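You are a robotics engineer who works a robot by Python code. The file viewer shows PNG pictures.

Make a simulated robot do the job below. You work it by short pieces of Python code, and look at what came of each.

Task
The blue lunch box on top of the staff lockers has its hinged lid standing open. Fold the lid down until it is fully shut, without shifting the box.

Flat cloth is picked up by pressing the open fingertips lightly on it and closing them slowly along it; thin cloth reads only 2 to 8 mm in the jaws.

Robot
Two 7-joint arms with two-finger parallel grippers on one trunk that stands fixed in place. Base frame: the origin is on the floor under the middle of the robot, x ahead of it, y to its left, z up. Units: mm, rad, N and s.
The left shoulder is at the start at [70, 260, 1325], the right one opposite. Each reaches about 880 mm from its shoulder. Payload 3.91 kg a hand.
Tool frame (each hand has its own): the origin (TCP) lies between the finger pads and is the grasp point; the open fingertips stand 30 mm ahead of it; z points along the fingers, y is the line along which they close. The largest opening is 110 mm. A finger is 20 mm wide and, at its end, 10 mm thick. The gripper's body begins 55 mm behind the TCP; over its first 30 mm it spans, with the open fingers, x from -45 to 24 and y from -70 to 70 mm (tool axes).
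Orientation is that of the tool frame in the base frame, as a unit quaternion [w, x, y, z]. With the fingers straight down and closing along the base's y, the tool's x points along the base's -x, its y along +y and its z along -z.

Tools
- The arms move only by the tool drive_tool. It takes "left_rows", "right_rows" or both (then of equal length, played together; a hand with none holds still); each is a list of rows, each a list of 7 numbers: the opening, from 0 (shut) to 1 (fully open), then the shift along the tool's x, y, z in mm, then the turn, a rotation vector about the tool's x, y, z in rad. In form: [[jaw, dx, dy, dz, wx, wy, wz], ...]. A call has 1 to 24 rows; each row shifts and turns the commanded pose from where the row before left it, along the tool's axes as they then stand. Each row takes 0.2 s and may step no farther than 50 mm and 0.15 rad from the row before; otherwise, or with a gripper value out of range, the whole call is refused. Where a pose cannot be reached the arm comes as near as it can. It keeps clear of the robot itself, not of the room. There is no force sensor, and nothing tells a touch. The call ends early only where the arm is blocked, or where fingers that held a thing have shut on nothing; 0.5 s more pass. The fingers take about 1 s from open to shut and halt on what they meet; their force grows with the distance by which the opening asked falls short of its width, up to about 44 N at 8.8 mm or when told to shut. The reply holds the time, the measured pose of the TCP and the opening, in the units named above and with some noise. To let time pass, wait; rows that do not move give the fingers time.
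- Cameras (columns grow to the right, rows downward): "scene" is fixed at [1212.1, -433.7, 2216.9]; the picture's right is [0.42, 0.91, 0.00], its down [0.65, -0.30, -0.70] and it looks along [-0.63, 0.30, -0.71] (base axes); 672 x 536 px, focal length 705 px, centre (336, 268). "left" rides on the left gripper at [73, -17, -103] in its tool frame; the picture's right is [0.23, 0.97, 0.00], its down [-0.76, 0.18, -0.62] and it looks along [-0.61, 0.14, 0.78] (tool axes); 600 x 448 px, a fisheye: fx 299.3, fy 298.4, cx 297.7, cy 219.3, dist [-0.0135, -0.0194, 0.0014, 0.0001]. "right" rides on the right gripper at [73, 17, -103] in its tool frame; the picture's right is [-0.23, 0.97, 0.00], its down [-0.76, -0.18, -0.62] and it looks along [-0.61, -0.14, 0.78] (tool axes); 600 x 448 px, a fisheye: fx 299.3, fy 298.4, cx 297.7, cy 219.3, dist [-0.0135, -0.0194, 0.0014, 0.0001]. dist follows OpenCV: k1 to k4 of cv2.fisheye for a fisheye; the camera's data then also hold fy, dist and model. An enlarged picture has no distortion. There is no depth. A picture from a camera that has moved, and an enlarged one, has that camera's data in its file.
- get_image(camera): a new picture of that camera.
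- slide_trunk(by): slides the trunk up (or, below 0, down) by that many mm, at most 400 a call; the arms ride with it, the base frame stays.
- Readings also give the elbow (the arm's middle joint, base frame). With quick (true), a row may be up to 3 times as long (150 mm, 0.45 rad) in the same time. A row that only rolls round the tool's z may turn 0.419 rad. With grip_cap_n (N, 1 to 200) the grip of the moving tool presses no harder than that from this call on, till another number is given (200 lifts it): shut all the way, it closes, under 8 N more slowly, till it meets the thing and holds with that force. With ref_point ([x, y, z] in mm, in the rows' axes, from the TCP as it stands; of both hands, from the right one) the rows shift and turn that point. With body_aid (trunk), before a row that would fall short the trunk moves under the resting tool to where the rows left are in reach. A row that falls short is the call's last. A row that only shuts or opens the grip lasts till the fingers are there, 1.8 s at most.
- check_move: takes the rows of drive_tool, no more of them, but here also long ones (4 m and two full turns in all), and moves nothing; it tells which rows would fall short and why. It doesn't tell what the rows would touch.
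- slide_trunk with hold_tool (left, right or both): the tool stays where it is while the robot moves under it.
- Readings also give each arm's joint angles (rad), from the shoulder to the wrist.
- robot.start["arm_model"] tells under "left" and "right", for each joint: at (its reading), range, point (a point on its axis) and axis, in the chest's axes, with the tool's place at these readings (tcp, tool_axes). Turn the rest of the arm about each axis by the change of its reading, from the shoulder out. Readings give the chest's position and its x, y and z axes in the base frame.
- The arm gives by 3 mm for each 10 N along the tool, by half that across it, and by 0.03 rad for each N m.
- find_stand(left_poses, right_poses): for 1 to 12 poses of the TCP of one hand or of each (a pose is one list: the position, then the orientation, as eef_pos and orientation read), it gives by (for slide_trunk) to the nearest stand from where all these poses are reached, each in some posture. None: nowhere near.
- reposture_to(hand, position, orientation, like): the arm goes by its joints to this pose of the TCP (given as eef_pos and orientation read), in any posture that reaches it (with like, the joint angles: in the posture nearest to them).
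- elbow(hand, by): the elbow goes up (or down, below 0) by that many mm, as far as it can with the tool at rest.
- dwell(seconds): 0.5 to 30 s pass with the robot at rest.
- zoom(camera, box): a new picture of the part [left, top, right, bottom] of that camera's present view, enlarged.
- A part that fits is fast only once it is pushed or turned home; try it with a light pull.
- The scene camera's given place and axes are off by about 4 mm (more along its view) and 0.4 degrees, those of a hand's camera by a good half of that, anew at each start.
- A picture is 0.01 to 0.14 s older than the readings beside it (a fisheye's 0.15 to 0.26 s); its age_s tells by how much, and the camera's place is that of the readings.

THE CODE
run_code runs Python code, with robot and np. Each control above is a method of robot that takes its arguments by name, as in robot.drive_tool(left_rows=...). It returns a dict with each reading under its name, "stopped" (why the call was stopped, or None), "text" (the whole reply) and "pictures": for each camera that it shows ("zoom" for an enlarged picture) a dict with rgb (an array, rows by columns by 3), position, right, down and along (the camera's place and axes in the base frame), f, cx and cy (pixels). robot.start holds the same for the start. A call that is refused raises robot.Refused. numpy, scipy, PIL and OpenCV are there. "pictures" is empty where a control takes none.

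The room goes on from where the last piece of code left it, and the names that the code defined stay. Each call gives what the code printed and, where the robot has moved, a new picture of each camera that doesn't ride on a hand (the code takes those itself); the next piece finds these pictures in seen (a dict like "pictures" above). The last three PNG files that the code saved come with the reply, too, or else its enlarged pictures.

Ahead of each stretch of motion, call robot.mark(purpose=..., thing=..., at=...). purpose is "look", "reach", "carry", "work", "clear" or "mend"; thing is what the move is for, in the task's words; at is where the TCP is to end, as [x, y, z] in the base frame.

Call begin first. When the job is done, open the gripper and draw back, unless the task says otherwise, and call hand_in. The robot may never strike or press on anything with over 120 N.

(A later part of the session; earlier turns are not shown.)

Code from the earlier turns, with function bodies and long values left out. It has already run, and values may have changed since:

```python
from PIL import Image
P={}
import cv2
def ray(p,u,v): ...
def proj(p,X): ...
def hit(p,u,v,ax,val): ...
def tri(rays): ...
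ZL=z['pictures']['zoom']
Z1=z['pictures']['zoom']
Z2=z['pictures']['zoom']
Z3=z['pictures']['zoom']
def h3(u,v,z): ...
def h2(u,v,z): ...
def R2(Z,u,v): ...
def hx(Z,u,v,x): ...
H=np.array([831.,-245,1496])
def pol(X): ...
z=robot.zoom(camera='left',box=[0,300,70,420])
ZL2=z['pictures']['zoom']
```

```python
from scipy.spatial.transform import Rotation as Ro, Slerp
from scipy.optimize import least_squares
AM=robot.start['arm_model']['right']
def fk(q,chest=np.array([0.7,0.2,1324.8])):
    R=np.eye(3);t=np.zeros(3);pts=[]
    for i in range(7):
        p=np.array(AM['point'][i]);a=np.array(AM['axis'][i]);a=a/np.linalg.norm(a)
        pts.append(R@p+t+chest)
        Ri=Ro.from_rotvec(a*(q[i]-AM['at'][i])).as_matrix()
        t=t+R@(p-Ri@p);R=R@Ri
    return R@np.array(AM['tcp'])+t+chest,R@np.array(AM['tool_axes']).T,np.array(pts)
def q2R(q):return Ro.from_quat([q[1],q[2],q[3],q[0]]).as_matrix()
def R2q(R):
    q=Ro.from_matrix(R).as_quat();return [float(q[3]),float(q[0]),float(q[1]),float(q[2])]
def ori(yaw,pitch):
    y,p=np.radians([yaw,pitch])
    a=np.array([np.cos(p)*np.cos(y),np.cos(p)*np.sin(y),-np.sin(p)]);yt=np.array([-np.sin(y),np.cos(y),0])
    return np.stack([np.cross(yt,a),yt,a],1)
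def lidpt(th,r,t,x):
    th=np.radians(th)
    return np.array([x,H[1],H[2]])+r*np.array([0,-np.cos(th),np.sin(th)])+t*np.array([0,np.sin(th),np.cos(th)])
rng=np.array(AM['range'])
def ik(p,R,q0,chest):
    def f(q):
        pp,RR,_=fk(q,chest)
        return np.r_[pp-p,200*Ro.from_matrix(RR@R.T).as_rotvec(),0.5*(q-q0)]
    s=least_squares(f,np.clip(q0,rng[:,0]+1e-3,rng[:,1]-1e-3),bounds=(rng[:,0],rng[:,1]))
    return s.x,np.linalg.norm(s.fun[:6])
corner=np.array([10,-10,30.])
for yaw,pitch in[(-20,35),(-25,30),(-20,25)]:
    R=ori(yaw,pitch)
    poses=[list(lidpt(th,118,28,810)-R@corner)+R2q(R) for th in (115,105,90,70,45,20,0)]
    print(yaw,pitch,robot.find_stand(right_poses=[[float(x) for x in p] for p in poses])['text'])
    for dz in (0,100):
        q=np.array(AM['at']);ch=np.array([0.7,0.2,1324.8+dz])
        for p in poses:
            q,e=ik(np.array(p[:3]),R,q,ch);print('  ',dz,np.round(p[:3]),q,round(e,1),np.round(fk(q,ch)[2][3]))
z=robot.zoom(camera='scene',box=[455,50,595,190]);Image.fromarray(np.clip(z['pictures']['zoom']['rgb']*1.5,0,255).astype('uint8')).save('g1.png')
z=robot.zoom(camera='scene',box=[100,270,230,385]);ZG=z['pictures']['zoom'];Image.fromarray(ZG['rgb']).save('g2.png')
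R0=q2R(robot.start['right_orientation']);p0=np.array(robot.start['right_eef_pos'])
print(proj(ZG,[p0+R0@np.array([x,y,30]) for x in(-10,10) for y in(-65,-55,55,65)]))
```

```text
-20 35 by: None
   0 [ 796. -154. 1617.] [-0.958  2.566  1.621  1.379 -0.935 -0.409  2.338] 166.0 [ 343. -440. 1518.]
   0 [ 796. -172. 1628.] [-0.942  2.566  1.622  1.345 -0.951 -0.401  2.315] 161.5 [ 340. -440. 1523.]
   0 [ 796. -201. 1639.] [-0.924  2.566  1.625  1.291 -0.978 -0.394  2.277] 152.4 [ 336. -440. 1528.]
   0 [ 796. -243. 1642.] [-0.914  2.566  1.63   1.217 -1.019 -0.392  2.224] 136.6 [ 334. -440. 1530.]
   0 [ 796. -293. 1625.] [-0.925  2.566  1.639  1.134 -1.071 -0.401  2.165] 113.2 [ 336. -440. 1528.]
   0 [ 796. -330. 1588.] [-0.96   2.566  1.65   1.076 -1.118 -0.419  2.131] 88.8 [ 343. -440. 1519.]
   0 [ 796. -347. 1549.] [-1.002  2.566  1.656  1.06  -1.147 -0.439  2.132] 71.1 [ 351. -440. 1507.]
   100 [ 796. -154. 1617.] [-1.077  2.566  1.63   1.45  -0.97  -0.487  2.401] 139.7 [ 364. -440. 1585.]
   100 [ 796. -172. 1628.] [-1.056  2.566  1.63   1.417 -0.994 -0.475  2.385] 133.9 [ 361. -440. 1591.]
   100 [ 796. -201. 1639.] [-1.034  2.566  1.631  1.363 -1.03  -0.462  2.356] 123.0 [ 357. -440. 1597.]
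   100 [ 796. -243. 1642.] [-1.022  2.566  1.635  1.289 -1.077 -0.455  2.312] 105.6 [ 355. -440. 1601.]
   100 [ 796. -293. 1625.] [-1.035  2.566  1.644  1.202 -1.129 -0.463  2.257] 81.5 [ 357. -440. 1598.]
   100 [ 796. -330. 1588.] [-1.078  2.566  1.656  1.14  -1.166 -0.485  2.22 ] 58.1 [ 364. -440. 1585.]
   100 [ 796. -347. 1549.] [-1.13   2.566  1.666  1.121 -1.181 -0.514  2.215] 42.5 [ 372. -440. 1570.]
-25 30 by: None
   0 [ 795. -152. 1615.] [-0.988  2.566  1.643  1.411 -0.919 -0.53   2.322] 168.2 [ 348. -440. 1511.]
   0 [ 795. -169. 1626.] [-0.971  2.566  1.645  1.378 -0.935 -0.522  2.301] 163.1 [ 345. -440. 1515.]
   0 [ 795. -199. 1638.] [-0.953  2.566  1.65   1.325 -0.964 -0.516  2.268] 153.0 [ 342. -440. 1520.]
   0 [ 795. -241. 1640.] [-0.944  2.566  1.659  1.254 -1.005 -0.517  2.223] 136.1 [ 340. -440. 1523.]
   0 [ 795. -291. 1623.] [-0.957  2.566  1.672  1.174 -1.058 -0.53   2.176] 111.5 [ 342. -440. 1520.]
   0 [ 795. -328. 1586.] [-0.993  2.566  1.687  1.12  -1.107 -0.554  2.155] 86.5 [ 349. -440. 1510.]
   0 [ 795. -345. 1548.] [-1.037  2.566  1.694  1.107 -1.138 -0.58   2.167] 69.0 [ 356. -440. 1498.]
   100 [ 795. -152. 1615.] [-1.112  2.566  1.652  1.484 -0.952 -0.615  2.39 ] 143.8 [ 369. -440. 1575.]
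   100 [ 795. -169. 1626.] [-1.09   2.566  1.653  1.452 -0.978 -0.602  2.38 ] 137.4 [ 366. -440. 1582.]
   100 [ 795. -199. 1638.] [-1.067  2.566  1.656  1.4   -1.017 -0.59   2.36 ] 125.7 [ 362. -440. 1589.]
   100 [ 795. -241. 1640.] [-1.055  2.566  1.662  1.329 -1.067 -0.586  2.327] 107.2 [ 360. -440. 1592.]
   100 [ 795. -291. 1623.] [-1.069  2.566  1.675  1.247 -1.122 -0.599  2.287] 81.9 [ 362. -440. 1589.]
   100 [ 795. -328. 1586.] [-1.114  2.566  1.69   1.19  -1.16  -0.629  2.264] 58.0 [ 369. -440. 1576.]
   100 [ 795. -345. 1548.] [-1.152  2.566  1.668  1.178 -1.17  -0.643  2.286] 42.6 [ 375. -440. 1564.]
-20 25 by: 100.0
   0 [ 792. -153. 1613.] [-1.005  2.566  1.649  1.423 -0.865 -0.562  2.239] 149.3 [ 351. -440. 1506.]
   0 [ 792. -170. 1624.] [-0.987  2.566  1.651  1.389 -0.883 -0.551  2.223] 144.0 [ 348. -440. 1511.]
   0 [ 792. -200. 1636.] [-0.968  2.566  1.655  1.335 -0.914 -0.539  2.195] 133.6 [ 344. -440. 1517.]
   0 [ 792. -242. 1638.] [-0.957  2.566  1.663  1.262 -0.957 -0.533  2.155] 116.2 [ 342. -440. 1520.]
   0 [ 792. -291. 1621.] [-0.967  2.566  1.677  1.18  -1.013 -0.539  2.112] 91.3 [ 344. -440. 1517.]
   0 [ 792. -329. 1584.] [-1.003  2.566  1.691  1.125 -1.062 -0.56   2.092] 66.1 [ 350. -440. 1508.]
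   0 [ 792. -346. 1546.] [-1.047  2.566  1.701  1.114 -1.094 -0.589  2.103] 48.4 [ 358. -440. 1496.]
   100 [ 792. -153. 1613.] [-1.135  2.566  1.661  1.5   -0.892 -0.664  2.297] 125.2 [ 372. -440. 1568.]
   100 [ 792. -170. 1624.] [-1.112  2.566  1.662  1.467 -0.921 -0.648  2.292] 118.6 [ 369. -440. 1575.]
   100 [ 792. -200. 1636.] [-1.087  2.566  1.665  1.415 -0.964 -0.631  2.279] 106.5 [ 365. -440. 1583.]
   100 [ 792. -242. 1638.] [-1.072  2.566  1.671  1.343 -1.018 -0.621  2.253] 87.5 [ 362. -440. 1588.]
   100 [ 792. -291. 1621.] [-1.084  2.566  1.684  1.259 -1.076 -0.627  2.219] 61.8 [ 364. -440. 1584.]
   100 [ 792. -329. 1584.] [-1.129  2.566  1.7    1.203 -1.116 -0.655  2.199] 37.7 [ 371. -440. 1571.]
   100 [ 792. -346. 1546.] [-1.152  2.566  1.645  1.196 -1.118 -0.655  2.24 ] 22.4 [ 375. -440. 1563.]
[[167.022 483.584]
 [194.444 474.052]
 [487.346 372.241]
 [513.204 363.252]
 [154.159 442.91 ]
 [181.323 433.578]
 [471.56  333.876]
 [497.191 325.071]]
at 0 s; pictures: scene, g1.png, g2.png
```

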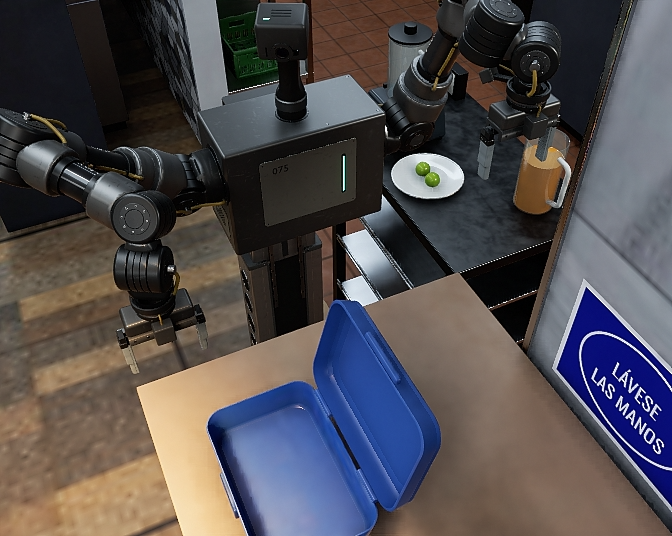

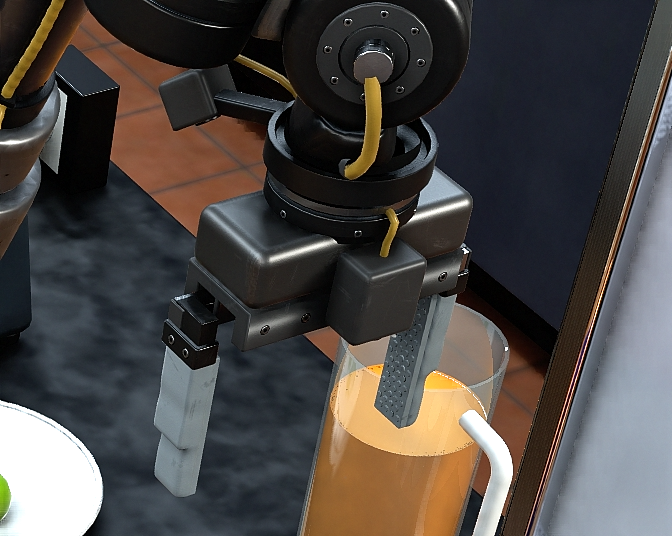

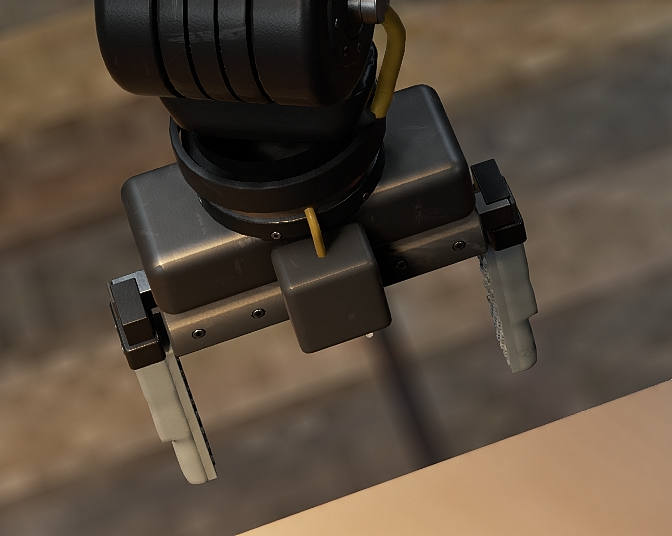

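```python
import time
PT=np.array(AM['point']);AX=np.array(AM['axis']);AX/=np.linalg.norm(AX,axis=1)[:,None];AT=np.array(AM['at']);TC=np.array(AM['tcp']);TA=np.array(AM['tool_axes']).T
KK=[np.array([[0,-a[2],a[1]],[a[2],0,-a[0]],[-a[1],a[0],0]]) for a in AX];K2=[k@k for k in KK]
def fkj(q,chest):
    R=np.eye(3);t=np.zeros(3);pts=np.zeros((7,3));ax=np.zeros((7,3))
    for i in range(7):
        pts[i]=R@PT[i]+t+chest;ax[i]=R@AX[i];d=q[i]-AT[i]
        Ri=np.eye(3)+np.sin(d)*KK[i]+(1-np.cos(d))*K2[i]
        t=t+R@(PT[i]-Ri@PT[i]);R=R@Ri
    p=R@TC+t+chest
    J=np.vstack([np.cross(ax,p-pts).T,200*ax.T])
    return p,R@TA,pts,J
def ik2(p,R,q0,chest,n=80):
    q=q0.copy()
    for it in range(n):
        pp,RR,pts,J=fkj(q,chest)
        e=np.r_[p-pp,200*cv2.Rodrigues(R@RR.T)[0].ravel()]
        if np.linalg.norm(e)<0.05:break
        Jm=J.copy()
        for k in range(3):
            dq=Jm.T@np.linalg.solve(Jm@Jm.T+25*np.eye(6),e)
            bad=((q<=rng[:,0]+1e-9)&(dq<0))|((q>=rng[:,1]-1e-9)&(dq>0))
            if not bad.any():break
            Jm[:,bad]=0
        dq*=min(1,0.3/np.abs(dq).max())
        q=np.clip(q+dq,rng[:,0],rng[:,1])
    return q,np.linalg.norm(e)
ch=np.array([0.7,0.2,1424.8]);rs=np.random.default_rng(0)
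t0=time.time()
for yaw,pitch in[(-20,25),(-15,15),(-10,10),(0,10),(0,0),(-15,-10)]:
    R=ori(yaw,pitch);p=lidpt(112,118,28,800)-R@corner
    sol=[]
    for i in range(40):
        q,e=ik2(p,R,rs.uniform(rng[:,0],rng[:,1]) if i else AT.copy(),ch)
        if i==0:print(yaw,pitch,'from present',q,round(e,1))
        if e<1 and all(np.abs(q-s).max()>0.5 for s in sol):sol.append(q)
    for q in sorted(sol,key=lambda q:q[0]):print('    ',q,np.round(fkj(q,ch)[2][3:6]).tolist())
print(time.time()-t0)
```

```text
-20 25 from present [-1.152  2.566  2.13   1.542 -1.466 -0.843  2.44 ] 171.4
     [ 1.719 -0.231 -0.495  0.687  1.095 -1.385 -0.398] [[427.0, -159.0, 1506.0], [590.0, -56.0, 1639.0], [620.0, -99.0, 1697.0]]
     [ 1.803  0.002 -0.562  0.78  -0.956 -1.495  1.529] [[433.0, -244.0, 1537.0], [587.0, -169.0, 1696.0], [620.0, -99.0, 1697.0]]
     [ 1.836 -0.401  0.101  0.502  1.271 -0.86  -0.795] [[400.0, -115.0, 1546.0], [575.0, -38.0, 1681.0], [620.0, -99.0, 1697.0]]
     [ 2.314 -0.135 -2.329  0.685 -1.098  0.086  2.74 ] [[359.0, -187.0, 1661.0], [553.0, -71.0, 1724.0], [620.0, -99.0, 1697.0]]
-15 15 from present [-1.014  2.566  1.609  1.325 -1.336 -0.72   2.546] 207.5
     [ 1.538  0.052 -0.678  1.22   0.292 -1.527  0.422] [[450.0, -260.0, 1437.0], [571.0, -136.0, 1594.0], [600.0, -111.0, 1661.0]]
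     [ 1.555 -0.144 -0.559  1.037  1.09  -1.35  -0.423] [[443.0, -189.0, 1445.0], [575.0, -72.0, 1599.0], [600.0, -111.0, 1661.0]]
     [ 1.565  0.09  -0.617  1.222 -0.269 -1.528  0.908] [[449.0, -276.0, 1448.0], [569.0, -166.0, 1616.0], [600.0, -111.0, 1661.0]]
     [ 1.592 -0.397 -0.019  0.964  1.249 -0.908 -0.941] [[419.0, -113.0, 1463.0], [559.0, -49.0, 1639.0], [600.0, -111.0, 1661.0]]
     [ 1.785  0.13  -0.795  1.022 -1.127 -1.318  1.833] [[435.0, -287.0, 1526.0], [568.0, -177.0, 1685.0], [600.0, -111.0, 1661.0]]
     [ 2.144  0.135 -1.64   0.985 -1.207 -0.67   2.486] [[390.0, -280.0, 1629.0], [545.0, -127.0, 1714.0], [600.0, -111.0, 1661.0]]
-10 10 from present [-1.003  2.566  1.456  1.405 -1.166 -0.671  2.54 ] 172.8
     [ 1.473  0.11  -0.617  1.343  0.043 -1.444  0.594] [[449.0, -283.0, 1413.0], [562.0, -166.0, 1582.0], [590.0, -128.0, 1643.0]]
     [ 1.485 -0.399  0.008  1.166  1.136 -0.934 -0.983] [[421.0, -113.0, 1426.0], [548.0, -68.0, 1617.0], [590.0, -128.0, 1643.0]]
     [ 1.565  0.169 -0.632  1.295 -0.614 -1.405  1.235] [[447.0, -305.0, 1448.0], [561.0, -196.0, 1620.0], [590.0, -128.0, 1643.0]]
     [ 1.898  0.254 -1.163  1.167 -1.133 -1.041  2.12 ] [[420.0, -327.0, 1557.0], [548.0, -178.0, 1684.0], [590.0, -128.0, 1643.0]]
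     [ 2.34   0.142 -2.139  1.228 -0.932 -0.456  2.78 ] [[354.0, -287.0, 1676.0], [526.0, -129.0, 1686.0], [590.0, -128.0, 1643.0]]
0 10 from present [-1.001  2.566  1.478  1.402 -0.964 -0.589  2.345] 115.7
     [ 1.373  0.016 -0.304  1.405 -0.042 -1.378  0.345] [[447.0, -256.0, 1379.0], [558.0, -191.0, 1575.0], [585.0, -165.0, 1643.0]]
     [ 1.374 -0.143 -0.234  1.359  0.631 -1.324 -0.383] [[443.0, -199.0, 1381.0], [554.0, -137.0, 1578.0], [585.0, -165.0, 1643.0]]
     [ 1.44   0.112 -0.355  1.37  -0.551 -1.339  0.892] [[448.0, -291.0, 1405.0], [559.0, -224.0, 1599.0], [585.0, -165.0, 1643.0]]
     [ 1.46  -0.398  0.129  1.283  1.005 -1.088 -1.062] [[422.0, -117.0, 1417.0], [544.0, -105.0, 1616.0], [585.0, -165.0, 1643.0]]
     [ 1.61   0.248 -0.625  1.296 -0.953 -1.169  1.506] [[440.0, -335.0, 1465.0], [554.0, -236.0, 1644.0], [585.0, -165.0, 1643.0]]
     [ 1.895  0.366 -1.194  1.28  -1.016 -0.852  2.026] [[412.0, -368.0, 1551.0], [539.0, -217.0, 1677.0], [585.0, -165.0, 1643.0]]
     [ 2.292  0.309 -2.001  1.332 -0.789 -0.479  2.543] [[356.0, -348.0, 1659.0], [522.0, -185.0, 1684.0], [585.0, -165.0, 1643.0]]
0 0 from present [-1.152  2.566  1.529  1.576 -0.503 -0.809  2.027] 34.6
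     [ 1.261 -0.122 -0.234  1.473  0.47  -1.154 -0.245] [[437.0, -207.0, 1339.0], [549.0, -148.0, 1536.0], [580.0, -165.0, 1605.0]]
     [ 1.294 -0.375  0.078  1.448  0.681 -1.019 -0.79 ] [[418.0, -123.0, 1358.0], [539.0, -118.0, 1558.0], [580.0, -165.0, 1605.0]]
     [ 1.364  0.202 -0.544  1.492 -0.174 -1.207  0.736] [[442.0, -320.0, 1374.0], [552.0, -214.0, 1551.0], [580.0, -165.0, 1605.0]]
     [ 1.627  0.394 -0.947  1.457 -0.616 -1.086  1.536] [[428.0, -382.0, 1463.0], [544.0, -233.0, 1602.0], [580.0, -165.0, 1605.0]]
     [ 2.078  0.427 -1.7    1.446 -0.699 -0.828  2.256] [[385.0, -389.0, 1595.0], [528.0, -209.0, 1641.0], [580.0, -165.0, 1605.0]]
-15 -10 from present [-1.152  2.566  1.456  1.664 -0.404 -1.095  1.967] 66.7
     [ 1.231 -0.386 -0.096  1.361  0.817 -0.616 -0.727] [[410.0, -115.0, 1337.0], [545.0, -65.0, 1523.0], [592.0, -109.0, 1566.0]]
     [ 1.347  0.018 -0.773  1.333  0.949 -1.003 -0.11 ] [[445.0, -245.0, 1362.0], [565.0, -94.0, 1495.0], [592.0, -109.0, 1566.0]]
     [ 1.62   0.311 -1.309  1.415  0.435 -1.31   0.873] [[439.0, -347.0, 1451.0], [566.0, -161.0, 1516.0], [592.0, -109.0, 1567.0]]
     [ 1.819  0.356 -1.471  1.426 -0.311 -1.324  1.71 ] [[424.0, -363.0, 1518.0], [553.0, -175.0, 1573.0], [592.0, -109.0, 1567.0]]
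     [ 2.094  0.242 -1.842  1.349 -0.878 -1.141  2.551] [[399.0, -322.0, 1605.0], [541.0, -136.0, 1619.0], [592.0, -109.0, 1567.0]]
     [ 2.387 -0.086 -2.566  1.345 -0.895 -0.729 -3.002] [[347.0, -210.0, 1681.0], [530.0, -85.0, 1607.0], [592.0, -108.0, 1566.0]]
2.5157089233398438
at 0 s; pictures: none, as the robot has not moved
```

```python
print('room right',hit(P['right'],95,47,2,0),hit(P['right'],125,262,2,0))
for tp,yaw,pitch in[([480,-250,1600],0,35),([560,-200,1620],-5,25),([640,-150,1630],-12,20),([690,-140,1630],-15,18)]:
    R=ori(yaw,pitch);p=np.array(tp,float)
    for seed in ([2.3,0.3,-2.0,1.6,-0.8,-0.4,2.6],[1.8,0.5,-1.3,1.7,-0.8,-0.8,2.0]):
        q,e=ik2(p,R,np.array(seed),ch)
        print(tp,q,round(e,2),np.round(fkj(q,ch)[2][3]))
        s0=fkj(AT,ch)[0];d=(p-s0)/np.linalg.norm(p-s0)
        for s in np.linspace(0,1,9):
            pp,RR,pts,_=fkj(AT+(q-AT)*s,ch)
            print('     ',np.round(pp),np.round(RR[:,2],2),'elbow',np.round(pts[3]),'dev',round(np.linalg.norm(np.cross(pp-s0,d))))
```

```text
room right [   74.196 -1371.1       0.   ] [ 1519.315 -2022.565     0.   ]
[480, -250, 1600] [ 2.713  0.684 -1.718  2.126 -1.466  0.108  3.002] 2.12 [ 205. -475. 1707.]
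      [ 417. -386. 1374.] [ 0.  0. -1.] elbow [ 202. -509. 1680.] dev 0
      [ 390. -468. 1400.] [ 0.21  0.08 -0.97] elbow [  99. -568. 1645.] dev 86
      [ 375. -504. 1386.] [ 0.37  0.21 -0.91] elbow [  45. -610. 1568.] dev 111
      [ 393. -491. 1364.] [ 0.46  0.35 -0.82] elbow [  52. -634. 1486.] dev 85
      [ 434. -440. 1364.] [ 0.5   0.46 -0.74] elbow [ 110. -637. 1436.] dev 48
      [ 475. -370. 1397.] [ 0.5   0.51 -0.7 ] elbow [ 188. -621. 1443.] dev 50
      [ 496. -304. 1452.] [ 0.53  0.45 -0.72] elbow [ 247. -586. 1507.] dev 60
      [ 498. -261. 1520.] [ 0.65  0.27 -0.71] elbow [ 257. -536. 1606.] dev 47
      [ 481. -251. 1601.] [ 0.82  0.   -0.58] elbow [ 205. -475. 1707.] dev 1
[480, -250, 1600] [ 2.713  0.684 -1.718  2.126 -1.466  0.108  3.002] 2.12 [ 205. -475. 1707.]
      [ 417. -386. 1374.] [ 0.  0. -1.] elbow [ 202. -509. 1680.] dev 0
      [ 390. -468. 1400.] [ 0.21  0.08 -0.97] elbow [  99. -568. 1645.] dev 86
      [ 375. -504. 1386.] [ 0.37  0.21 -0.91] elbow [  45. -610. 1568.] dev 111
      [ 393. -491. 1364.] [ 0.46  0.35 -0.82] elbow [  52. -634. 1486.] dev 85
      [ 434. -440. 1364.] [ 0.5   0.46 -0.74] elbow [ 110. -637. 1436.] dev 48
      [ 475. -370. 1397.] [ 0.5   0.51 -0.7 ] elbow [ 188. -621. 1443.] dev 50
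      [ 496. -304. 1452.] [ 0.53  0.45 -0.72] elbow [ 247. -586. 1507.] dev 60
      [ 498. -261. 1520.] [ 0.65  0.27 -0.71] elbow [ 257. -536. 1606.] dev 47
      [ 481. -251. 1601.] [ 0.82  0.   -0.58] elbow [ 205. -475. 1707.] dev 1
[560, -200, 1620] [ 2.566  0.487 -1.724  1.899 -1.466 -0.18   3.002] 7.98 [ 264. -410. 1715.]
      [ 417. -386. 1374.] [ 0.  0. -1.] elbow [ 202. -509. 1680.] dev 0
      [ 400. -477. 1395.] [ 0.23  0.08 -0.97] elbow [ 103. -573. 1637.] dev 85
      [ 394. -520. 1372.] [ 0.4   0.19 -0.9 ] elbow [  56. -617. 1553.] dev 107
      [ 424. -509. 1340.] [ 0.49  0.32 -0.81] elbow [  74. -637. 1466.] dev 91
      [ 481. -451. 1335.] [ 0.53  0.42 -0.74] elbow [ 143. -632. 1416.] dev 92
      [ 536. -368. 1370.] [ 0.54  0.46 -0.71] elbow [ 232. -603. 1427.] dev 106
      [ 569. -287. 1434.] [ 0.59  0.38 -0.71] elbow [ 300. -554. 1498.] dev 102
      [ 578. -228. 1518.] [ 0.73  0.2  -0.65] elbow [ 314. -487. 1606.] dev 70
      [ 563. -202. 1623.] [ 0.9  -0.06 -0.44] elbow [ 264. -410. 1715.] dev 4
[560, -200, 1620] [ 2.566  0.487 -1.724  1.899 -1.466 -0.18   3.002] 7.98 [ 264. -410. 1715.]
      [ 417. -386. 1374.] [ 0.  0. -1.] elbow [ 202. -509. 1680.] dev 0
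      [ 400. -477. 1395.] [ 0.23  0.08 -0.97] elbow [ 103. -573. 1637.] dev 85
      [ 394. -520. 1372.] [ 0.4   0.19 -0.9 ] elbow [  56. -617. 1553.] dev 107
      [ 424. -509. 1340.] [ 0.49  0.32 -0.81] elbow [  74. -637. 1466.] dev 91
      [ 481. -451. 1335.] [ 0.53  0.42 -0.74] elbow [ 143. -632. 1416.] dev 92
      [ 536. -368. 1370.] [ 0.54  0.46 -0.71] elbow [ 232. -603. 1427.] dev 106
      [ 569. -287. 1434.] [ 0.59  0.38 -0.71] elbow [ 300. -554. 1498.] dev 102
      [ 578. -228. 1518.] [ 0.73  0.2  -0.65] elbow [ 314. -487. 1606.] dev 70
      [ 563. -202. 1623.] [ 0.9  -0.06 -0.44] elbow [ 264. -410. 1715.] dev 4
[640, -150, 1630] [ 2.453  0.232 -1.786  1.544 -1.466 -0.357  3.002] 2.44 [ 314. -317. 1710.]
      [ 417. -386. 1374.] [ 0.  0. -1.] elbow [ 202. -509. 1680.] dev 0
      [ 410. -489. 1389.] [ 0.25  0.1  -0.96] elbow [ 106. -580. 1626.] dev 89
      [ 412. -541. 1353.] [ 0.42  0.21 -0.88] elbow [  67. -624. 1531.] dev 116
      [ 454. -526. 1305.] [ 0.5   0.33 -0.8 ] elbow [  99. -638. 1437.] dev 124
      [ 527. -455. 1289.] [ 0.51  0.43 -0.75] elbow [ 183. -620. 1388.] dev 152
      [ 597. -355. 1321.] [ 0.51  0.44 -0.74] elbow [ 284. -573. 1405.] dev 171
      [ 641. -258. 1393.] [ 0.57  0.32 -0.76] elbow [ 356. -502. 1486.] dev 157
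      [ 658. -189. 1495.] [ 0.74  0.09 -0.67] elbow [ 369. -414. 1602.] dev 104
      [ 641. -150. 1631.] [ 0.92 -0.19 -0.35] elbow [ 314. -317. 1710.] dev 1
[640, -150, 1630] [ 2.453  0.232 -1.786  1.544 -1.466 -0.357  3.002] 2.44 [ 314. -317. 1710.]
      [ 417. -386. 1374.] [ 0.  0. -1.] elbow [ 202. -509. 1680.] dev 0
      [ 410. -489. 1389.] [ 0.25  0.1  -0.96] elbow [ 106. -580. 1626.] dev 89
      [ 412. -541. 1353.] [ 0.42  0.21 -0.88] elbow [  67. -624. 1531.] dev 116
      [ 454. -526. 1305.] [ 0.5   0.33 -0.8 ] elbow [  99. -638. 1437.] dev 124
      [ 527. -455. 1289.] [ 0.51  0.43 -0.75] elbow [ 183. -620. 1388.] dev 152
      [ 597. -355. 1321.] [ 0.51  0.44 -0.74] elbow [ 284. -573. 1405.] dev 171
      [ 641. -258. 1393.] [ 0.57  0.32 -0.76] elbow [ 356. -502. 1486.] dev 157
      [ 658. -189. 1495.] [ 0.74  0.09 -0.67] elbow [ 369. -414. 1602.] dev 104
      [ 641. -150. 1631.] [ 0.92 -0.19 -0.35] elbow [ 314. -317. 1710.] dev 1
[690, -140, 1630] [ 2.459  0.105 -1.991  1.345 -1.297 -0.32   2.974] 0.0 [ 320. -271. 1711.]
      [ 417. -386. 1374.] [ 0.  0. -1.] elbow [ 202. -509. 1680.] dev 0
      [ 414. -494. 1383.] [ 0.26  0.13 -0.96] elbow [ 106. -583. 1620.] dev 93
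      [ 421. -547. 1337.] [ 0.42  0.25 -0.87] elbow [  71. -628. 1518.] dev 125
      [ 472. -525. 1278.] [ 0.49  0.39 -0.78] elbow [ 111. -637. 1421.] dev 148
      [ 552. -440. 1256.] [ 0.48  0.48 -0.73] elbow [ 204. -612. 1374.] dev 187
      [ 627. -328. 1285.] [ 0.46  0.48 -0.75] elbow [ 309. -554. 1398.] dev 208
      [ 676. -229. 1356.] [ 0.53  0.33 -0.78] elbow [ 379. -472. 1487.] dev 193
      [ 701. -168. 1467.] [ 0.72  0.05 -0.69] elbow [ 384. -375. 1606.] dev 131
      [ 690. -140. 1630.] [ 0.92 -0.25 -0.31] elbow [ 320. -271. 1711.] dev 0
[690, -140, 1630] [ 2.34   0.145 -1.745  1.295 -1.454 -0.484  2.88 ] 0.0 [ 346. -284. 1685.]
      [ 417. -386. 1374.] [ 0.  0. -1.] elbow [ 202. -509. 1680.] dev 0
      [ 418. -496. 1389.] [ 0.27  0.1  -0.96] elbow [ 109. -582. 1622.] dev 98
      [ 424. -558. 1348.] [ 0.44  0.19 -0.88] elbow [  73. -626. 1524.] dev 138
      [ 470. -551. 1290.] [ 0.52  0.3  -0.8 ] elbow [ 106. -638. 1427.] dev 160
      [ 549. -480. 1262.] [ 0.53  0.39 -0.76] elbow [ 194. -615. 1373.] dev 194
      [ 629. -375. 1287.] [ 0.52  0.39 -0.76] elbow [ 298. -561. 1387.] dev 213
      [ 684. -271. 1361.] [ 0.58  0.27 -0.77] elbow [ 375. -483. 1464.] dev 192
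      [ 708. -193. 1475.] [ 0.75  0.02 -0.67] elbow [ 394. -387. 1577.] dev 126
      [ 690. -140. 1630.] [ 0.92 -0.25 -0.31] elbow [ 346. -284. 1685.] dev 0
at 0 s; pictures: none, as the robot has not moved
```

```python
def ikfix(p,R,q0,chest,j,val,n=60):
    q=q0.copy();q[j]=val
    for it in range(n):
        pp,RR,pts,J=fkj(q,chest)
        e=np.r_[p-pp,200*cv2.Rodrigues(R@RR.T)[0].ravel()]
        if np.linalg.norm(e)<0.05:break
        J[:,j]=0
        dq=J.T@np.linalg.solve(J@J.T+4*np.eye(6),e);dq*=min(1,0.3/np.abs(dq).max());q=q+dq
    return q,np.linalg.norm(e)
def ori3(yaw,pitch,roll):return ori(yaw,pitch)@Ro.from_rotvec([0,0,np.radians(roll)]).as_matrix()
def mani(p,R):
    out=[]
    for j3 in (-2.4,-2.2,-2.0,-1.7,-1.3,-0.9):
        q,e=ikfix(p,R,np.array([1.1-0.55*j3,0.3,j3,1.4,-0.6,-0.6,2.2]),ch,2,j3)
        if e<0.5:print('     ',np.round(q,2),'margin',round(np.minimum(q-rng[:,0],rng[:,1]-q).min(),2),np.round(fkj(q,ch)[2][3]))
for tp,yaw,pitch in[([500,-300,1560],10,25),([500,-300,1560],10,15),([680,-160,1620],-5,15)]:
    print(tp,yaw,pitch);mani(np.array(tp,float),ori(yaw,pitch))
for th,yaw,pitch in[(112,-15,10),(112,-12,15),(60,-15,18),(0,-15,25),(0,-10,28)]:
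    R=ori(yaw,pitch);p=lidpt(th,120,28,805)-R@corner;print(th,yaw,pitch,p);mani(p,R)
```

```text
[500, -300, 1560] 10 25
      [ 3.03  0.85 -2.4   2.29 -0.83 -0.15  2.76] margin -0.06 [ 123. -530. 1686.]
      [ 2.91  0.92 -2.2   2.29 -0.98 -0.15  2.76] margin 0.06 [ 146. -545. 1664.]
      [ 2.78  0.96 -2.    2.29 -1.11 -0.15  2.76] margin 0.18 [ 167. -554. 1645.]
      [ 2.58  0.99 -1.7   2.29 -1.29 -0.16  2.76] margin 0.18 [ 198. -560. 1619.]
      [ 2.3   0.98 -1.3   2.29 -1.51 -0.16  2.76] margin -0.05 [ 240. -558. 1588.]
      [ 2.04  0.9  -0.9   2.29 -1.77 -0.16  2.76] margin -0.3 [ 287. -542. 1557.]
[500, -300, 1560] 10 15
      [ 3.    0.91 -2.4   2.39 -0.79 -0.4   2.76] margin -0.04 [ 128. -546. 1668.]
      [ 2.88  0.97 -2.2   2.39 -0.94 -0.39  2.77] margin 0.08 [ 148. -559. 1646.]
      [ 2.75  1.02 -2.    2.4  -1.06 -0.38  2.78] margin 0.12 [ 167. -566. 1627.]
      [ 2.54  1.05 -1.7   2.4  -1.23 -0.37  2.79] margin 0.11 [ 196. -572. 1601.]
      [ 2.26  1.04 -1.3   2.41 -1.44 -0.36  2.8 ] margin 0.02 [ 234. -570. 1571.]
      [ 1.99  0.96 -0.9   2.41 -1.68 -0.33  2.81] margin -0.22 [ 278. -556. 1540.]
[680, -160, 1620] -5 15
      [ 2.68  0.14 -2.4   1.64 -0.81 -0.26  3.09] margin -0.09 [ 260. -293. 1752.]
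      [ 2.58  0.23 -2.2   1.62 -0.97 -0.33  2.99] margin 0.01 [ 284. -322. 1733.]
      [ 2.48  0.29 -2.    1.6  -1.12 -0.42  2.91] margin 0.09 [ 308. -342. 1710.]
      [ 2.32  0.34 -1.7   1.56 -1.32 -0.55  2.8 ] margin 0.15 [ 342. -358. 1671.]
      [ 2.1   0.34 -1.3   1.5  -1.56 -0.76  2.68] margin -0.1 [ 383. -357. 1618.]
      [ 1.91  0.25 -0.9   1.43 -1.82 -1.01  2.6 ] margin -0.36 [ 415. -330. 1567.]
112 -15 10 [ 780.728 -157.23  1611.831]
      [ 2.4  -0.02 -2.4   1.15 -0.9  -0.29  2.99] margin 0.02 [ 342. -231. 1688.]
      [ 2.34  0.05 -2.2   1.12 -0.99 -0.41  2.85] margin 0.15 [ 357. -252. 1674.]
      [ 2.26  0.1  -2.    1.09 -1.07 -0.53  2.72] margin 0.28 [ 371. -269. 1657.]
      [ 2.14  0.15 -1.7   1.06 -1.14 -0.74  2.53] margin 0.33 [ 391. -287. 1626.]
      [ 1.97  0.19 -1.3   1.05 -1.16 -1.02  2.24] margin 0.3 [ 415. -300. 1579.]
      [ 1.76  0.18 -0.9   1.12 -0.99 -1.3   1.8 ] margin 0.48 [ 436. -302. 1517.]
112 -12 15 [ 781.266 -158.818 1614.197]
      [ 2.42  0.   -2.4   1.12 -0.85 -0.17  2.92] margin 0.08 [ 338. -240. 1693.]
      [ 2.35  0.06 -2.2   1.09 -0.96 -0.28  2.78] margin 0.22 [ 353. -259. 1679.]
      [ 2.28  0.11 -2.    1.06 -1.04 -0.4   2.66] margin 0.35 [ 366. -274. 1662.]
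      [ 2.17  0.16 -1.7   1.02 -1.14 -0.6   2.47] margin 0.33 [ 386. -290. 1634.]
      [ 2.01  0.18 -1.3   0.99 -1.2  -0.88  2.22] margin 0.27 [ 409. -299. 1592.]
      [ 1.83  0.16 -0.9   1.01 -1.15 -1.18  1.9 ] margin 0.32 [ 430. -297. 1541.]
60 -15 18 [ 783.014 -264.507 1632.704]
      [ 2.44  0.18 -2.4   1.1  -0.84 -0.11  2.76] margin 0.17 [ 331. -307. 1697.]
      [ 2.38  0.24 -2.2   1.07 -0.95 -0.21  2.63] margin 0.37 [ 343. -323. 1682.]
      [ 2.31  0.28 -2.    1.03 -1.03 -0.32  2.51] margin 0.43 [ 354. -336. 1665.]
      [ 2.2   0.32 -1.7   0.99 -1.13 -0.51  2.34] margin 0.33 [ 372. -349. 1638.]
      [ 2.05  0.33 -1.3   0.96 -1.21 -0.78  2.11] margin 0.26 [ 393. -356. 1601.]
      [ 1.89  0.31 -0.9   0.96 -1.21 -1.06  1.86] margin 0.26 [ 413. -352. 1559.]
0 -15 25 [ 785.408 -349.397 1545.742]
      [ 2.37  0.38 -2.4   1.22 -0.78 -0.14  2.67] margin 0.17 [ 338. -382. 1665.]
      [ 2.3   0.44 -2.2   1.19 -0.89 -0.23  2.55] margin 0.37 [ 347. -399. 1646.]
      [ 2.22  0.48 -2.    1.17 -0.98 -0.32  2.44] margin 0.48 [ 355. -411. 1625.]
      [ 2.1   0.52 -1.7   1.13 -1.09 -0.48  2.29] margin 0.37 [ 369. -422. 1594.]
      [ 1.93  0.53 -1.3   1.09 -1.2  -0.7   2.09] margin 0.26 [ 387. -426. 1552.]
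      [ 1.77  0.49 -0.9   1.06 -1.26 -0.94  1.88] margin 0.21 [ 405. -418. 1511.]
0 -10 28 [ 785.274 -351.367 1546.914]
      [ 2.37  0.41 -2.4   1.19 -0.73 -0.03  2.58] margin 0.17 [ 334. -392. 1664.]
      [ 2.3   0.47 -2.2   1.16 -0.85 -0.11  2.46] margin 0.37 [ 342. -408. 1645.]
      [ 2.23  0.51 -2.    1.13 -0.95 -0.2   2.35] margin 0.52 [ 351. -418. 1626.]
      [ 2.11  0.54 -1.7   1.09 -1.08 -0.35  2.19] margin 0.39 [ 365. -428. 1596.]
      [ 1.95  0.54 -1.3   1.04 -1.2  -0.58  2.  ] margin 0.27 [ 383. -430. 1557.]
      [ 1.79  0.5  -0.9   1.01 -1.28 -0.83  1.81] margin 0.19 [ 401. -421. 1520.]
at 0 s; pictures: none, as the robot has not moved
```

```python
ZGL=robot.zoom(camera='scene',box=[455,50,595,190])['pictures']['zoom']
RL=q2R(robot.start['left_orientation']);pl=np.array(robot.start['left_eef_pos'])
print(proj(ZGL,[pl+RL@np.array([x,y,30]) for x in(-10,10) for y in(-65,-55,55,65)]))
print('jamb seen up to',hit(P['scene'],628,0,0,600),hit(ZL,100,598,1,75))
gp=np.array([[x,y,30] for x in(-10,10) for y in(-65,65)]+[[x,y,-55] for x in(-45,24) for y in(-70,70)]+[[95,17,-95]],float)
def clr(X):
    d=np.maximum(np.maximum(np.array([615,-455,0])-X,X-np.array([1300,250,1456])),0);return np.linalg.norm(d,axis=1).min()
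for tp,yaw,pitch in[([500,-300,1560],10,25),([500,-290,1600],8,22),([520,-280,1600],8,20),([540,-260,1610],5,20),([560,-240,1620],3,18)]:
    R=ori(yaw,pitch);p=np.array(tp,float)
    for j3 in(-2.15,-1.9):
        q,e=ikfix(p,R,np.array([2.7,0.8,j3,2.2,-1,-0.2,2.7]),ch,2,j3)
        cs=[];zs=[]
        for s in np.linspace(0,1,41):
            pp,RR,pts,_=fkj(AT+(q-AT)*s,ch);cs.append(clr(pp+gp@RR.T));zs.append(pp[2])
        print(tp,np.round(q,2),round(e,2),'clear',round(min(cs)),'lowest',round(min(zs)))
```

```text
[[159.242 497.934]
 [178.003 492.048]
 [378.504 429.137]
 [396.213 423.58 ]
 [134.956 472.941]
 [153.583 467.175]
 [352.699 405.539]
 [370.292 400.093]]
jamb seen up to [ 600.     249.534 1827.738] [ 735.196   75.    1666.157]
[500, -300, 1560] [ 2.88  0.93 -2.15  2.29 -1.01 -0.15  2.76] 0.0 clear 61 lowest 1355
[500, -300, 1560] [ 2.72  0.98 -1.9   2.29 -1.17 -0.15  2.76] 0.0 clear 66 lowest 1361
[500, -290, 1600] [ 2.94  0.85 -2.15  2.24 -1.02 -0.14  2.81] 0.0 clear 56 lowest 1362
[500, -290, 1600] [ 2.78  0.9  -1.9   2.24 -1.19 -0.14  2.81] 0.04 clear 61 lowest 1369
[520, -280, 1600] [ 2.88  0.82 -2.15  2.21 -0.98 -0.21  2.81] 0.0 clear 39 lowest 1357
[520, -280, 1600] [ 2.72  0.87 -1.9   2.21 -1.16 -0.22  2.8 ] 0.02 clear 44 lowest 1363
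[540, -260, 1610] [ 2.85  0.7  -2.15  2.14 -1.   -0.23  2.88] 0.0 clear 22 lowest 1348
[540, -260, 1610] [ 2.69  0.76 -1.9   2.13 -1.18 -0.25  2.86] 0.0 clear 26 lowest 1354
[560, -240, 1620] [ 2.81  0.61 -2.15  2.08 -1.   -0.27  2.94] 0.0 clear 5 lowest 1340
[560, -240, 1620] [ 2.66  0.67 -1.9   2.07 -1.19 -0.31  2.9 ] 0.0 clear 8 lowest 1346
at 0 s; pictures: 017_zoom.png
```

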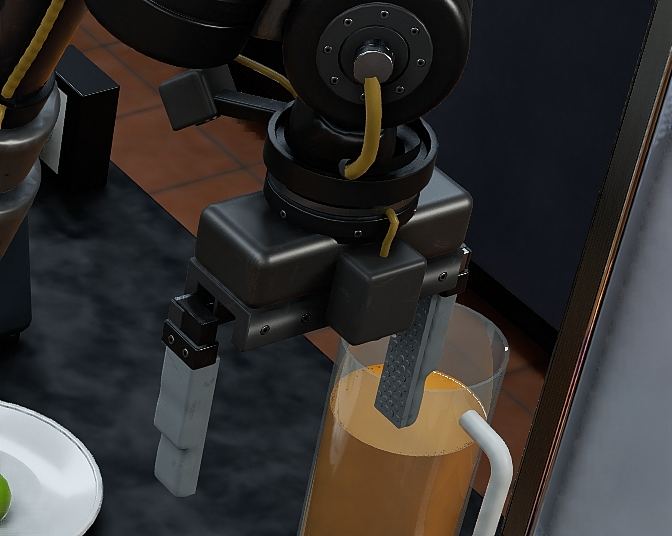

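```python
obs=[(ZGL,pl+RL@np.array([-10,-55,30]),(196.5,492)),(ZGL,pl+RL@np.array([-10,55,30]),(399,428.5)),(ZGL,pl+RL@np.array([10,55,30]),(374,405)),
     (ZG,p0+R0@np.array([-10,-55,30]),(217,477)),(ZG,p0+R0@np.array([-10,55,30]),(512,373))]
def corr(p,w):
    Rw=Ro.from_rotvec(w).as_matrix();q=dict(p)
    for k in('right','down','along'):q[k]=Rw@p[k]
    return q
s=least_squares(lambda w:np.r_[np.concatenate([proj(corr(Z,w),X)[0]-uv for Z,X,uv in obs]),w*200],np.zeros(3));WS=s.x;print(WS,s.fun)
sc=lambda p:corr(p,WS)
p1=np.array([495.,-295,1590]);R1=ori(9,23)
q1,e=ikfix(p1,R1,np.array([2.7,0.8,-1.95,2.2,-1,-0.2,2.7]),ch,2,-1.95);print(q1,e)
robot.mark(purpose='reach',thing='lid of the blue lunch box',at=[float(x) for x in p1])
r=robot.slide_trunk(by=100);print(r['text'])
r=robot.reposture_to(hand='right',position=[float(x) for x in p1],orientation=R2q(R1),like=[float(x) for x in q1]);print(r['text'])
A1=robot.get_image(camera='right')['pictures']['right']
Image.fromarray(A1['rgb']).resize((1200,896),Image.LANCZOS).save('a1.png')
```

```text
[-0.005  0.003  0.004] [ 0.619  0.267 -0.763  0.386 -1.69   0.296  2.26  -1.565 -0.857  0.785
 -0.966  0.551  0.839]
[ 2.809  0.93  -1.95   2.261 -1.153 -0.127  2.788] 8.043922916478083e-06
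time: 1.8
left_eef_pos: [440.8, 261.5, 1584.3]
left_orientation: [-0.001, 0.0, 1.0, 0.0]
left_grip_width: 109.9
left_joint angles: [2.878, 0.213, -2.532, 1.508, -1.452, 1.246, 2.26]
left_elbow: [190.5, 325.2, 1780.0]
right_eef_pos: [418.0, -387.7, 1373.8]
right_orientation: [-0.001, 0.001, 1.0, 0.0]
right_grip_width: 110.0
right_joint angles: [-0.384, 2.381, 0.564, 2.094, -1.169, 0.637, 2.616]
right_elbow: [198.9, -508.5, 1678.8]
trunk travel left (down, up): [-935.0, 5.0]
chest position: [1.4, 0.4, 1425.1]
chest axes: [[1.0, 0.0, -0.0006], [0.0, 1.0, -0.0001], [0.0006, 0.0001, 1.0]]
Traceback (most recent call last):
  File "code11", line 13, in <module>
    r=robot.reposture_to(hand='right',position=[float(x) for x in p1],orientation=R2q(R1),like=[float(x) for x in q1]);print(r['text'])
Refused: it found no way there; nothing moved
at 2 s; pictures: scene
```

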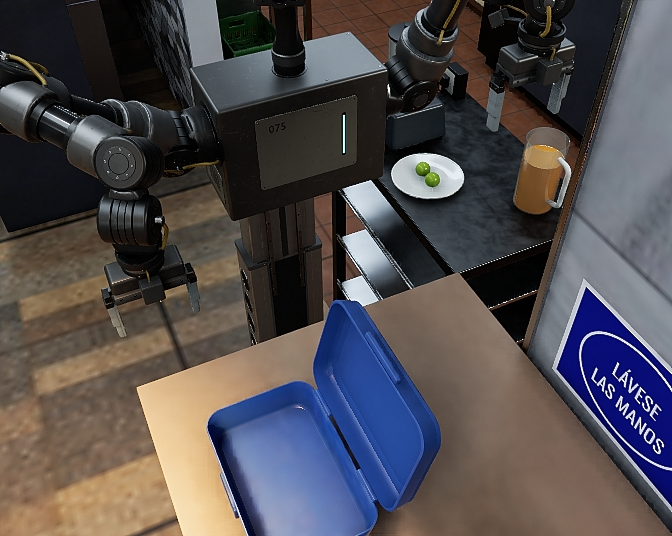

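```python
last=r
def pose(r):return np.array(r['right_eef_pos'],float),q2R(r['right_orientation'])
def mkrows(p,R,poses,jaws):
    rows=[]
    if np.isscalar(jaws):jaws=[jaws]*len(poses)
    for (pn,Rn),j in zip(poses,jaws):
        rows.append([float(j)]+[float(x) for x in R.T@(pn-p)]+[float(x) for x in Ro.from_matrix(R.T@Rn).as_rotvec()]);p,R=pn,Rn
    return rows
pc,Rc=pose(last)
print(robot.check_move(right_rows=mkrows(pc,Rc,[(p1,R1)],1))['text'])
print(robot.check_move(right_rows=mkrows(pc,Rc,[(p1,R1),(np.array([680,-160,1620.]),ori(-5,15))],1))['text'])
print(robot.check_move(right_rows=mkrows(pc,Rc,[(p1,R1),(np.array([781,-159,1614.]),ori(-12,15))],1))['text'])
print(robot.find_stand(right_poses=[[float(x) for x in p1]+R2q(R1)])['text'])
for s in np.linspace(0,1,11):
    pp,RR,pts,_=fkj(AT+(q1-AT)*s,ch);print(np.round(pp),np.round(np.linalg.norm(pp-(pc+(p1-pc)*s))),np.round(RR[:,2],2),np.round(pts[3:6]).tolist())
```

```text
every row is in reach
right hand would fall short: row 2 (row 2: joint 2, 5 at its end (1 is at the shoulder); short by 91.0 mm and 0.105 rad; another posture of the arm reaches the last pose; with body_aid the robot looks for a place from which the rows are in reach)
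right hand would fall short: row 2 (row 2: joint 2 at its end (1 is at the shoulder); short by 160.0 mm and 0.209 rad; another posture of the arm reaches the last pose; with body_aid the robot looks for a place from which the rows are in reach)
by: 0.0
[ 417. -386. 1374.] 2.0 [ 0.  0. -1.] [[202.0, -509.0, 1680.0], [377.0, -363.0, 1626.0], [417.0, -386.0, 1564.0]]
[ 398. -455. 1400.] 82.0 [ 0.19  0.04 -0.98] [[115.0, -552.0, 1664.0], [319.0, -438.0, 1646.0], [362.0, -463.0, 1586.0]]
[ 380. -499. 1400.] 141.0 [ 0.35  0.1  -0.93] [[53.0, -587.0, 1616.0], [268.0, -497.0, 1635.0], [314.0, -518.0, 1577.0]]
[ 379. -513. 1384.] 174.0 [ 0.47  0.18 -0.86] [[24.0, -614.0, 1553.0], [238.0, -536.0, 1605.0], [289.0, -548.0, 1548.0]]
[ 399. -500. 1370.] 181.0 [ 0.56  0.27 -0.78] [[31.0, -631.0, 1493.0], [236.0, -551.0, 1572.0], [292.0, -552.0, 1518.0]]
[ 433. -464. 1371.] 167.0 [ 0.62  0.36 -0.7 ] [[67.0, -639.0, 1452.0], [256.0, -543.0, 1552.0], [315.0, -532.0, 1503.0]]
[ 468. -415. 1391.] 140.0 [ 0.66  0.42 -0.63] [[119.0, -636.0, 1441.0], [284.0, -516.0, 1556.0], [343.0, -494.0, 1511.0]]
[ 494. -364. 1429.] 107.0 [ 0.69  0.43 -0.59] [[169.0, -624.0, 1465.0], [305.0, -474.0, 1582.0], [363.0, -446.0, 1540.0]]
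[ 507. -322. 1476.] 76.0 [ 0.74  0.39 -0.55] [[200.0, -605.0, 1518.0], [308.0, -426.0, 1622.0], [367.0, -396.0, 1581.0]]
[ 507. -297. 1530.] 44.0 [ 0.82  0.3  -0.5 ] [[199.0, -578.0, 1587.0], [291.0, -377.0, 1665.0], [352.0, -353.0, 1624.0]]
[ 495. -295. 1590.] 0.0 [ 0.91  0.14 -0.39] [[163.0, -546.0, 1657.0], [256.0, -336.0, 1703.0], [322.0, -322.0, 1664.0]]
at 2 s; pictures: scene
```

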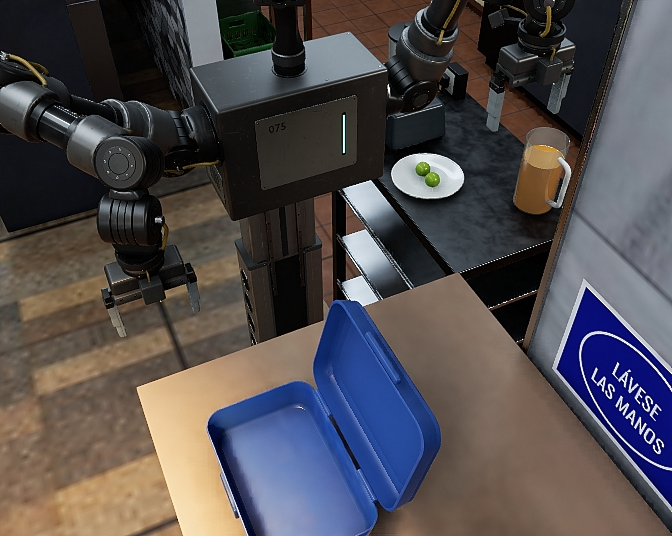

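```python
qc=np.array(last['right_joint angles'])
cands=[]
for x in(450,480,510,540):
  for y in(-300,-380,-460,-540):
    for zz in(1540,1600):
      for yaw,pitch,roll in[(10,20,0),(20,20,0),(10,35,0),(10,20,30)]:
        R=ori3(yaw,pitch,roll);p=np.array([x,y,zz],float)
        for j3 in(-1.9,-1.6):
            q,e=ikfix(p,R,np.array([2.6,1.0,j3,2.2,-1,-0.2,2.5]),ch,2,j3)
            m=np.minimum(q-rng[:,0],rng[:,1]-q).min()
            if e>0.5 or m<0.05:continue
            cs=[];zs=[];dv=[]
            for s in np.linspace(0,1,21):
                pp,RR,pts,_=fkj(qc+(q-qc)*s,ch);cs.append(clr(pp+gp@RR.T));zs.append(pp[2]);dv.append(np.linalg.norm(pp-(pc+(p-pc)*s)))
            cands.append((p,(yaw,pitch,roll),q,m,min(cs),min(zs),max(dv)))
for c in sorted([c for c in cands if c[4]>55],key=lambda c:-c[3])[:40]:print(c[0],c[1],np.round(c[2],2),np.round(c[3:],2))
```

```text
[ 540. -460. 1540.] (20, 20, 0) [ 2.32  1.41 -1.6   1.92 -1.    0.07  1.9 ] [   0.47   83.85 1373.14  165.  ]
[ 540. -540. 1540.] (20, 20, 0) [ 2.33  1.46 -1.6   1.69 -1.04  0.22  1.66] [   0.43   95.74 1373.14  158.  ]
[ 510. -460. 1540.] (20, 20, 0) [ 2.39  1.46 -1.6   2.   -1.06  0.08  1.94] [   0.41  100.75 1373.14  161.27]
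[ 540. -460. 1540.] (20, 20, 0) [ 2.57  1.4  -1.9   1.93 -0.93  0.08  1.92] [   0.4    77.5  1373.14  173.25]
[ 540. -540. 1540.] (10, 20, 30) [ 2.35  1.46 -1.6   1.8  -1.07  0.01  2.34] [   0.39   90.54 1373.14  160.52]
[ 540. -540. 1540.] (10, 20, 0) [ 2.35  1.46 -1.6   1.8  -1.07  0.01  1.82] [   0.39   84.84 1373.14  160.51]
[ 540. -540. 1540.] (20, 20, 0) [ 2.58  1.45 -1.9   1.69 -0.99  0.24  1.68] [   0.38   92.34 1373.14  168.34]
[ 540. -460. 1540.] (10, 20, 30) [ 2.35  1.38 -1.6   2.01 -1.09 -0.13  2.6 ] [   0.38   74.33 1373.14  170.19]
[ 540. -460. 1540.] (10, 20, 0) [ 2.35  1.38 -1.6   2.01 -1.09 -0.13  2.08] [   0.38   77.7  1373.14  170.19]
[ 540. -460. 1540.] (10, 20, 30) [ 2.59  1.37 -1.9   2.02 -1.02 -0.12  2.61] [   0.38   68.84 1373.14  177.04]
[ 540. -460. 1540.] (10, 20, 0) [ 2.59  1.37 -1.9   2.02 -1.02 -0.12  2.09] [   0.38   74.19 1373.14  177.03]
[ 510. -540. 1540.] (20, 20, 0) [ 2.4   1.51 -1.6   1.76 -1.1   0.22  1.68] [   0.36  121.95 1373.14  155.72]
[ 540. -540. 1540.] (10, 20, 0) [ 2.61  1.45 -1.9   1.81 -1.03  0.02  1.83] [   0.36   81.17 1373.14  171.04]
[ 540. -540. 1540.] (10, 20, 30) [ 2.61  1.45 -1.9   1.81 -1.03  0.02  2.35] [   0.36   83.15 1373.14  171.04]
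[ 540. -460. 1600.] (20, 20, 0) [ 2.45  1.31 -1.6   1.79 -1.11  0.14  1.9 ] [   0.36   98.45 1373.14  171.81]
[ 480. -460. 1540.] (20, 20, 0) [ 2.47  1.52 -1.6   2.08 -1.12  0.11  1.98] [   0.34  122.1  1373.14  158.37]
[ 510. -380. 1600.] (20, 20, 0) [ 2.51  1.25 -1.6   2.05 -1.13  0.04  2.21] [   0.33   73.4  1373.14  174.73]
[ 510. -300. 1600.] (20, 20, 0) [ 2.51  1.08 -1.6   2.17 -1.14 -0.08  2.47] [   0.33   60.11 1373.14  185.18]
[ 510. -380. 1540.] (20, 20, 0) [ 2.39  1.34 -1.6   2.18 -1.05 -0.06  2.2 ] [   0.33   66.41 1373.14  169.8 ]
[ 510. -380. 1540.] (20, 20, 0) [ 2.63  1.33 -1.9   2.19 -0.97 -0.06  2.21] [   0.33   61.48 1373.14  174.83]
[ 510. -540. 1540.] (10, 20, 30) [ 2.42  1.51 -1.6   1.87 -1.14  0.02  2.37] [   0.32  113.47 1373.14  158.2 ]
[ 510. -540. 1540.] (10, 20, 0) [ 2.42  1.51 -1.6   1.87 -1.14  0.02  1.84] [   0.32  110.38 1373.14  158.2 ]
[ 510. -460. 1540.] (10, 20, 0) [ 2.42  1.43 -1.6   2.09 -1.15 -0.11  2.12] [   0.31  103.05 1373.14  166.02]
[ 510. -460. 1540.] (10, 20, 30) [ 2.42  1.43 -1.6   2.09 -1.15 -0.11  2.65] [   0.31   98.21 1373.14  166.03]
[ 510. -460. 1540.] (20, 20, 0) [ 2.66  1.46 -1.9   2.01 -1.01  0.09  1.95] [   0.31   95.2  1373.14  171.21]
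[ 510. -460. 1600.] (20, 20, 0) [ 2.52  1.35 -1.6   1.87 -1.16  0.15  1.95] [   0.3   113.5  1373.14  166.59]
[ 540. -540. 1600.] (20, 20, 0) [ 2.45  1.34 -1.6   1.54 -1.16  0.26  1.64] [   0.3   112.43 1373.14  165.85]
[ 540. -460. 1600.] (20, 20, 0) [ 2.67  1.3  -1.9   1.8  -1.01  0.17  1.93] [   0.3    85.65 1373.14  176.09]
[ 540. -540. 1600.] (20, 20, 0) [ 2.67  1.34 -1.9   1.56 -1.07  0.3   1.68] [   0.29  102.54 1373.14  171.09]
[ 510. -540. 1540.] (20, 20, 0) [ 2.68  1.51 -1.9   1.76 -1.08  0.23  1.69] [   0.29  118.99 1373.14  168.37]
[ 510. -460. 1540.] (10, 20, 30) [ 2.68  1.42 -1.9   2.1  -1.1  -0.1   2.66] [   0.29   93.09 1373.14  174.14]
[ 510. -460. 1540.] (10, 20, 0) [ 2.68  1.42 -1.9   2.1  -1.1  -0.1   2.13] [   0.29   99.74 1373.14  174.14]
[ 480. -540. 1540.] (20, 20, 0) [ 2.48  1.57 -1.6   1.83 -1.18  0.24  1.7 ] [   0.29  148.8  1373.14  154.76]
[ 480. -380. 1600.] (20, 20, 0) [ 2.59  1.29 -1.6   2.13 -1.18  0.07  2.27] [   0.28   96.61 1373.14  168.06]
[ 540. -460. 1600.] (10, 20, 30) [ 2.47  1.27 -1.6   1.88 -1.19 -0.05  2.6 ] [   0.28   85.08 1373.14  176.56]
[ 540. -460. 1600.] (10, 20, 0) [ 2.47  1.27 -1.6   1.88 -1.19 -0.05  2.08] [   0.28   87.32 1373.14  176.55]
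[ 540. -540. 1600.] (10, 20, 30) [ 2.47  1.34 -1.6   1.66 -1.19  0.06  2.33] [   0.28  106.56 1373.14  167.69]
[ 540. -540. 1600.] (10, 20, 0) [ 2.47  1.34 -1.6   1.66 -1.19  0.06  1.81] [   0.28  100.77 1373.14  167.69]
[ 540. -460. 1600.] (10, 20, 30) [ 2.69  1.26 -1.9   1.89 -1.09 -0.02  2.62] [   0.27   75.37 1373.14  179.89]
[ 540. -460. 1600.] (10, 20, 0) [ 2.69  1.26 -1.9   1.89 -1.09 -0.02  2.1 ] [   0.27   80.65 1373.14  179.89]
at 2 s; pictures: none, as the robot has not moved
```

```python
done=False
for tp,o in [([500,-385,1580],(20,20,0)),([510,-460,1560],(20,20,0)),([470,-460,1540],(20,20,0))]:
    p1=np.array(tp,float);R1=ori3(*o)
    q1,e=ikfix(p1,R1,np.array([2.5,1.3,-1.6,2.1,-1.1,0,2.2]),ch,2,-1.6)
    robot.mark(purpose='reach',thing='lid of the blue lunch box',at=[float(x) for x in p1])
    try:
        last=robot.reposture_to(hand='right',position=[float(x) for x in p1],orientation=R2q(R1),like=[float(x) for x in q1]);print(tp,q1,last['text']);done=True;break
    except robot.Refused as ex:print(tp,q1,ex)
if done:
    A1=robot.get_image(camera='right')['pictures']['right']
    Image.fromarray(A1['rgb']).resize((1200,896),Image.LANCZOS).save('a1.png')
```

```text
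[500, -385, 1580] [ 2.5    1.304 -1.6    2.115 -1.125  0.023  2.214] time: 3.7
left_eef_pos: [440.3, 261.2, 1584.8]
left_orientation: [0.0, 0.0, 1.0, 0.0]
left_grip_width: 109.9
left_joint angles: [2.878, 0.213, -2.531, 1.51, -1.452, 1.246, 2.262]
left_elbow: [190.5, 325.2, 1780.0]
right_eef_pos: [500.0, -383.6, 1579.7]
right_orientation: [0.563, -0.141, 0.808, 0.1]
right_grip_width: 110.0
right_joint angles: [0.237, 2.248, 0.082, 2.14, -0.291, 0.089, 2.33]
right_elbow: [41.7, -553.7, 1667.2]
trunk travel left (down, up): [-935.0, 5.0]
chest position: [1.1, 0.4, 1425.4]
chest axes: [[1.0, 0.0, -0.0004], [0.0, 1.0, -0.0001], [0.0004, 0.0001, 1.0]]
at 4 s; pictures: scene, a1.png
```

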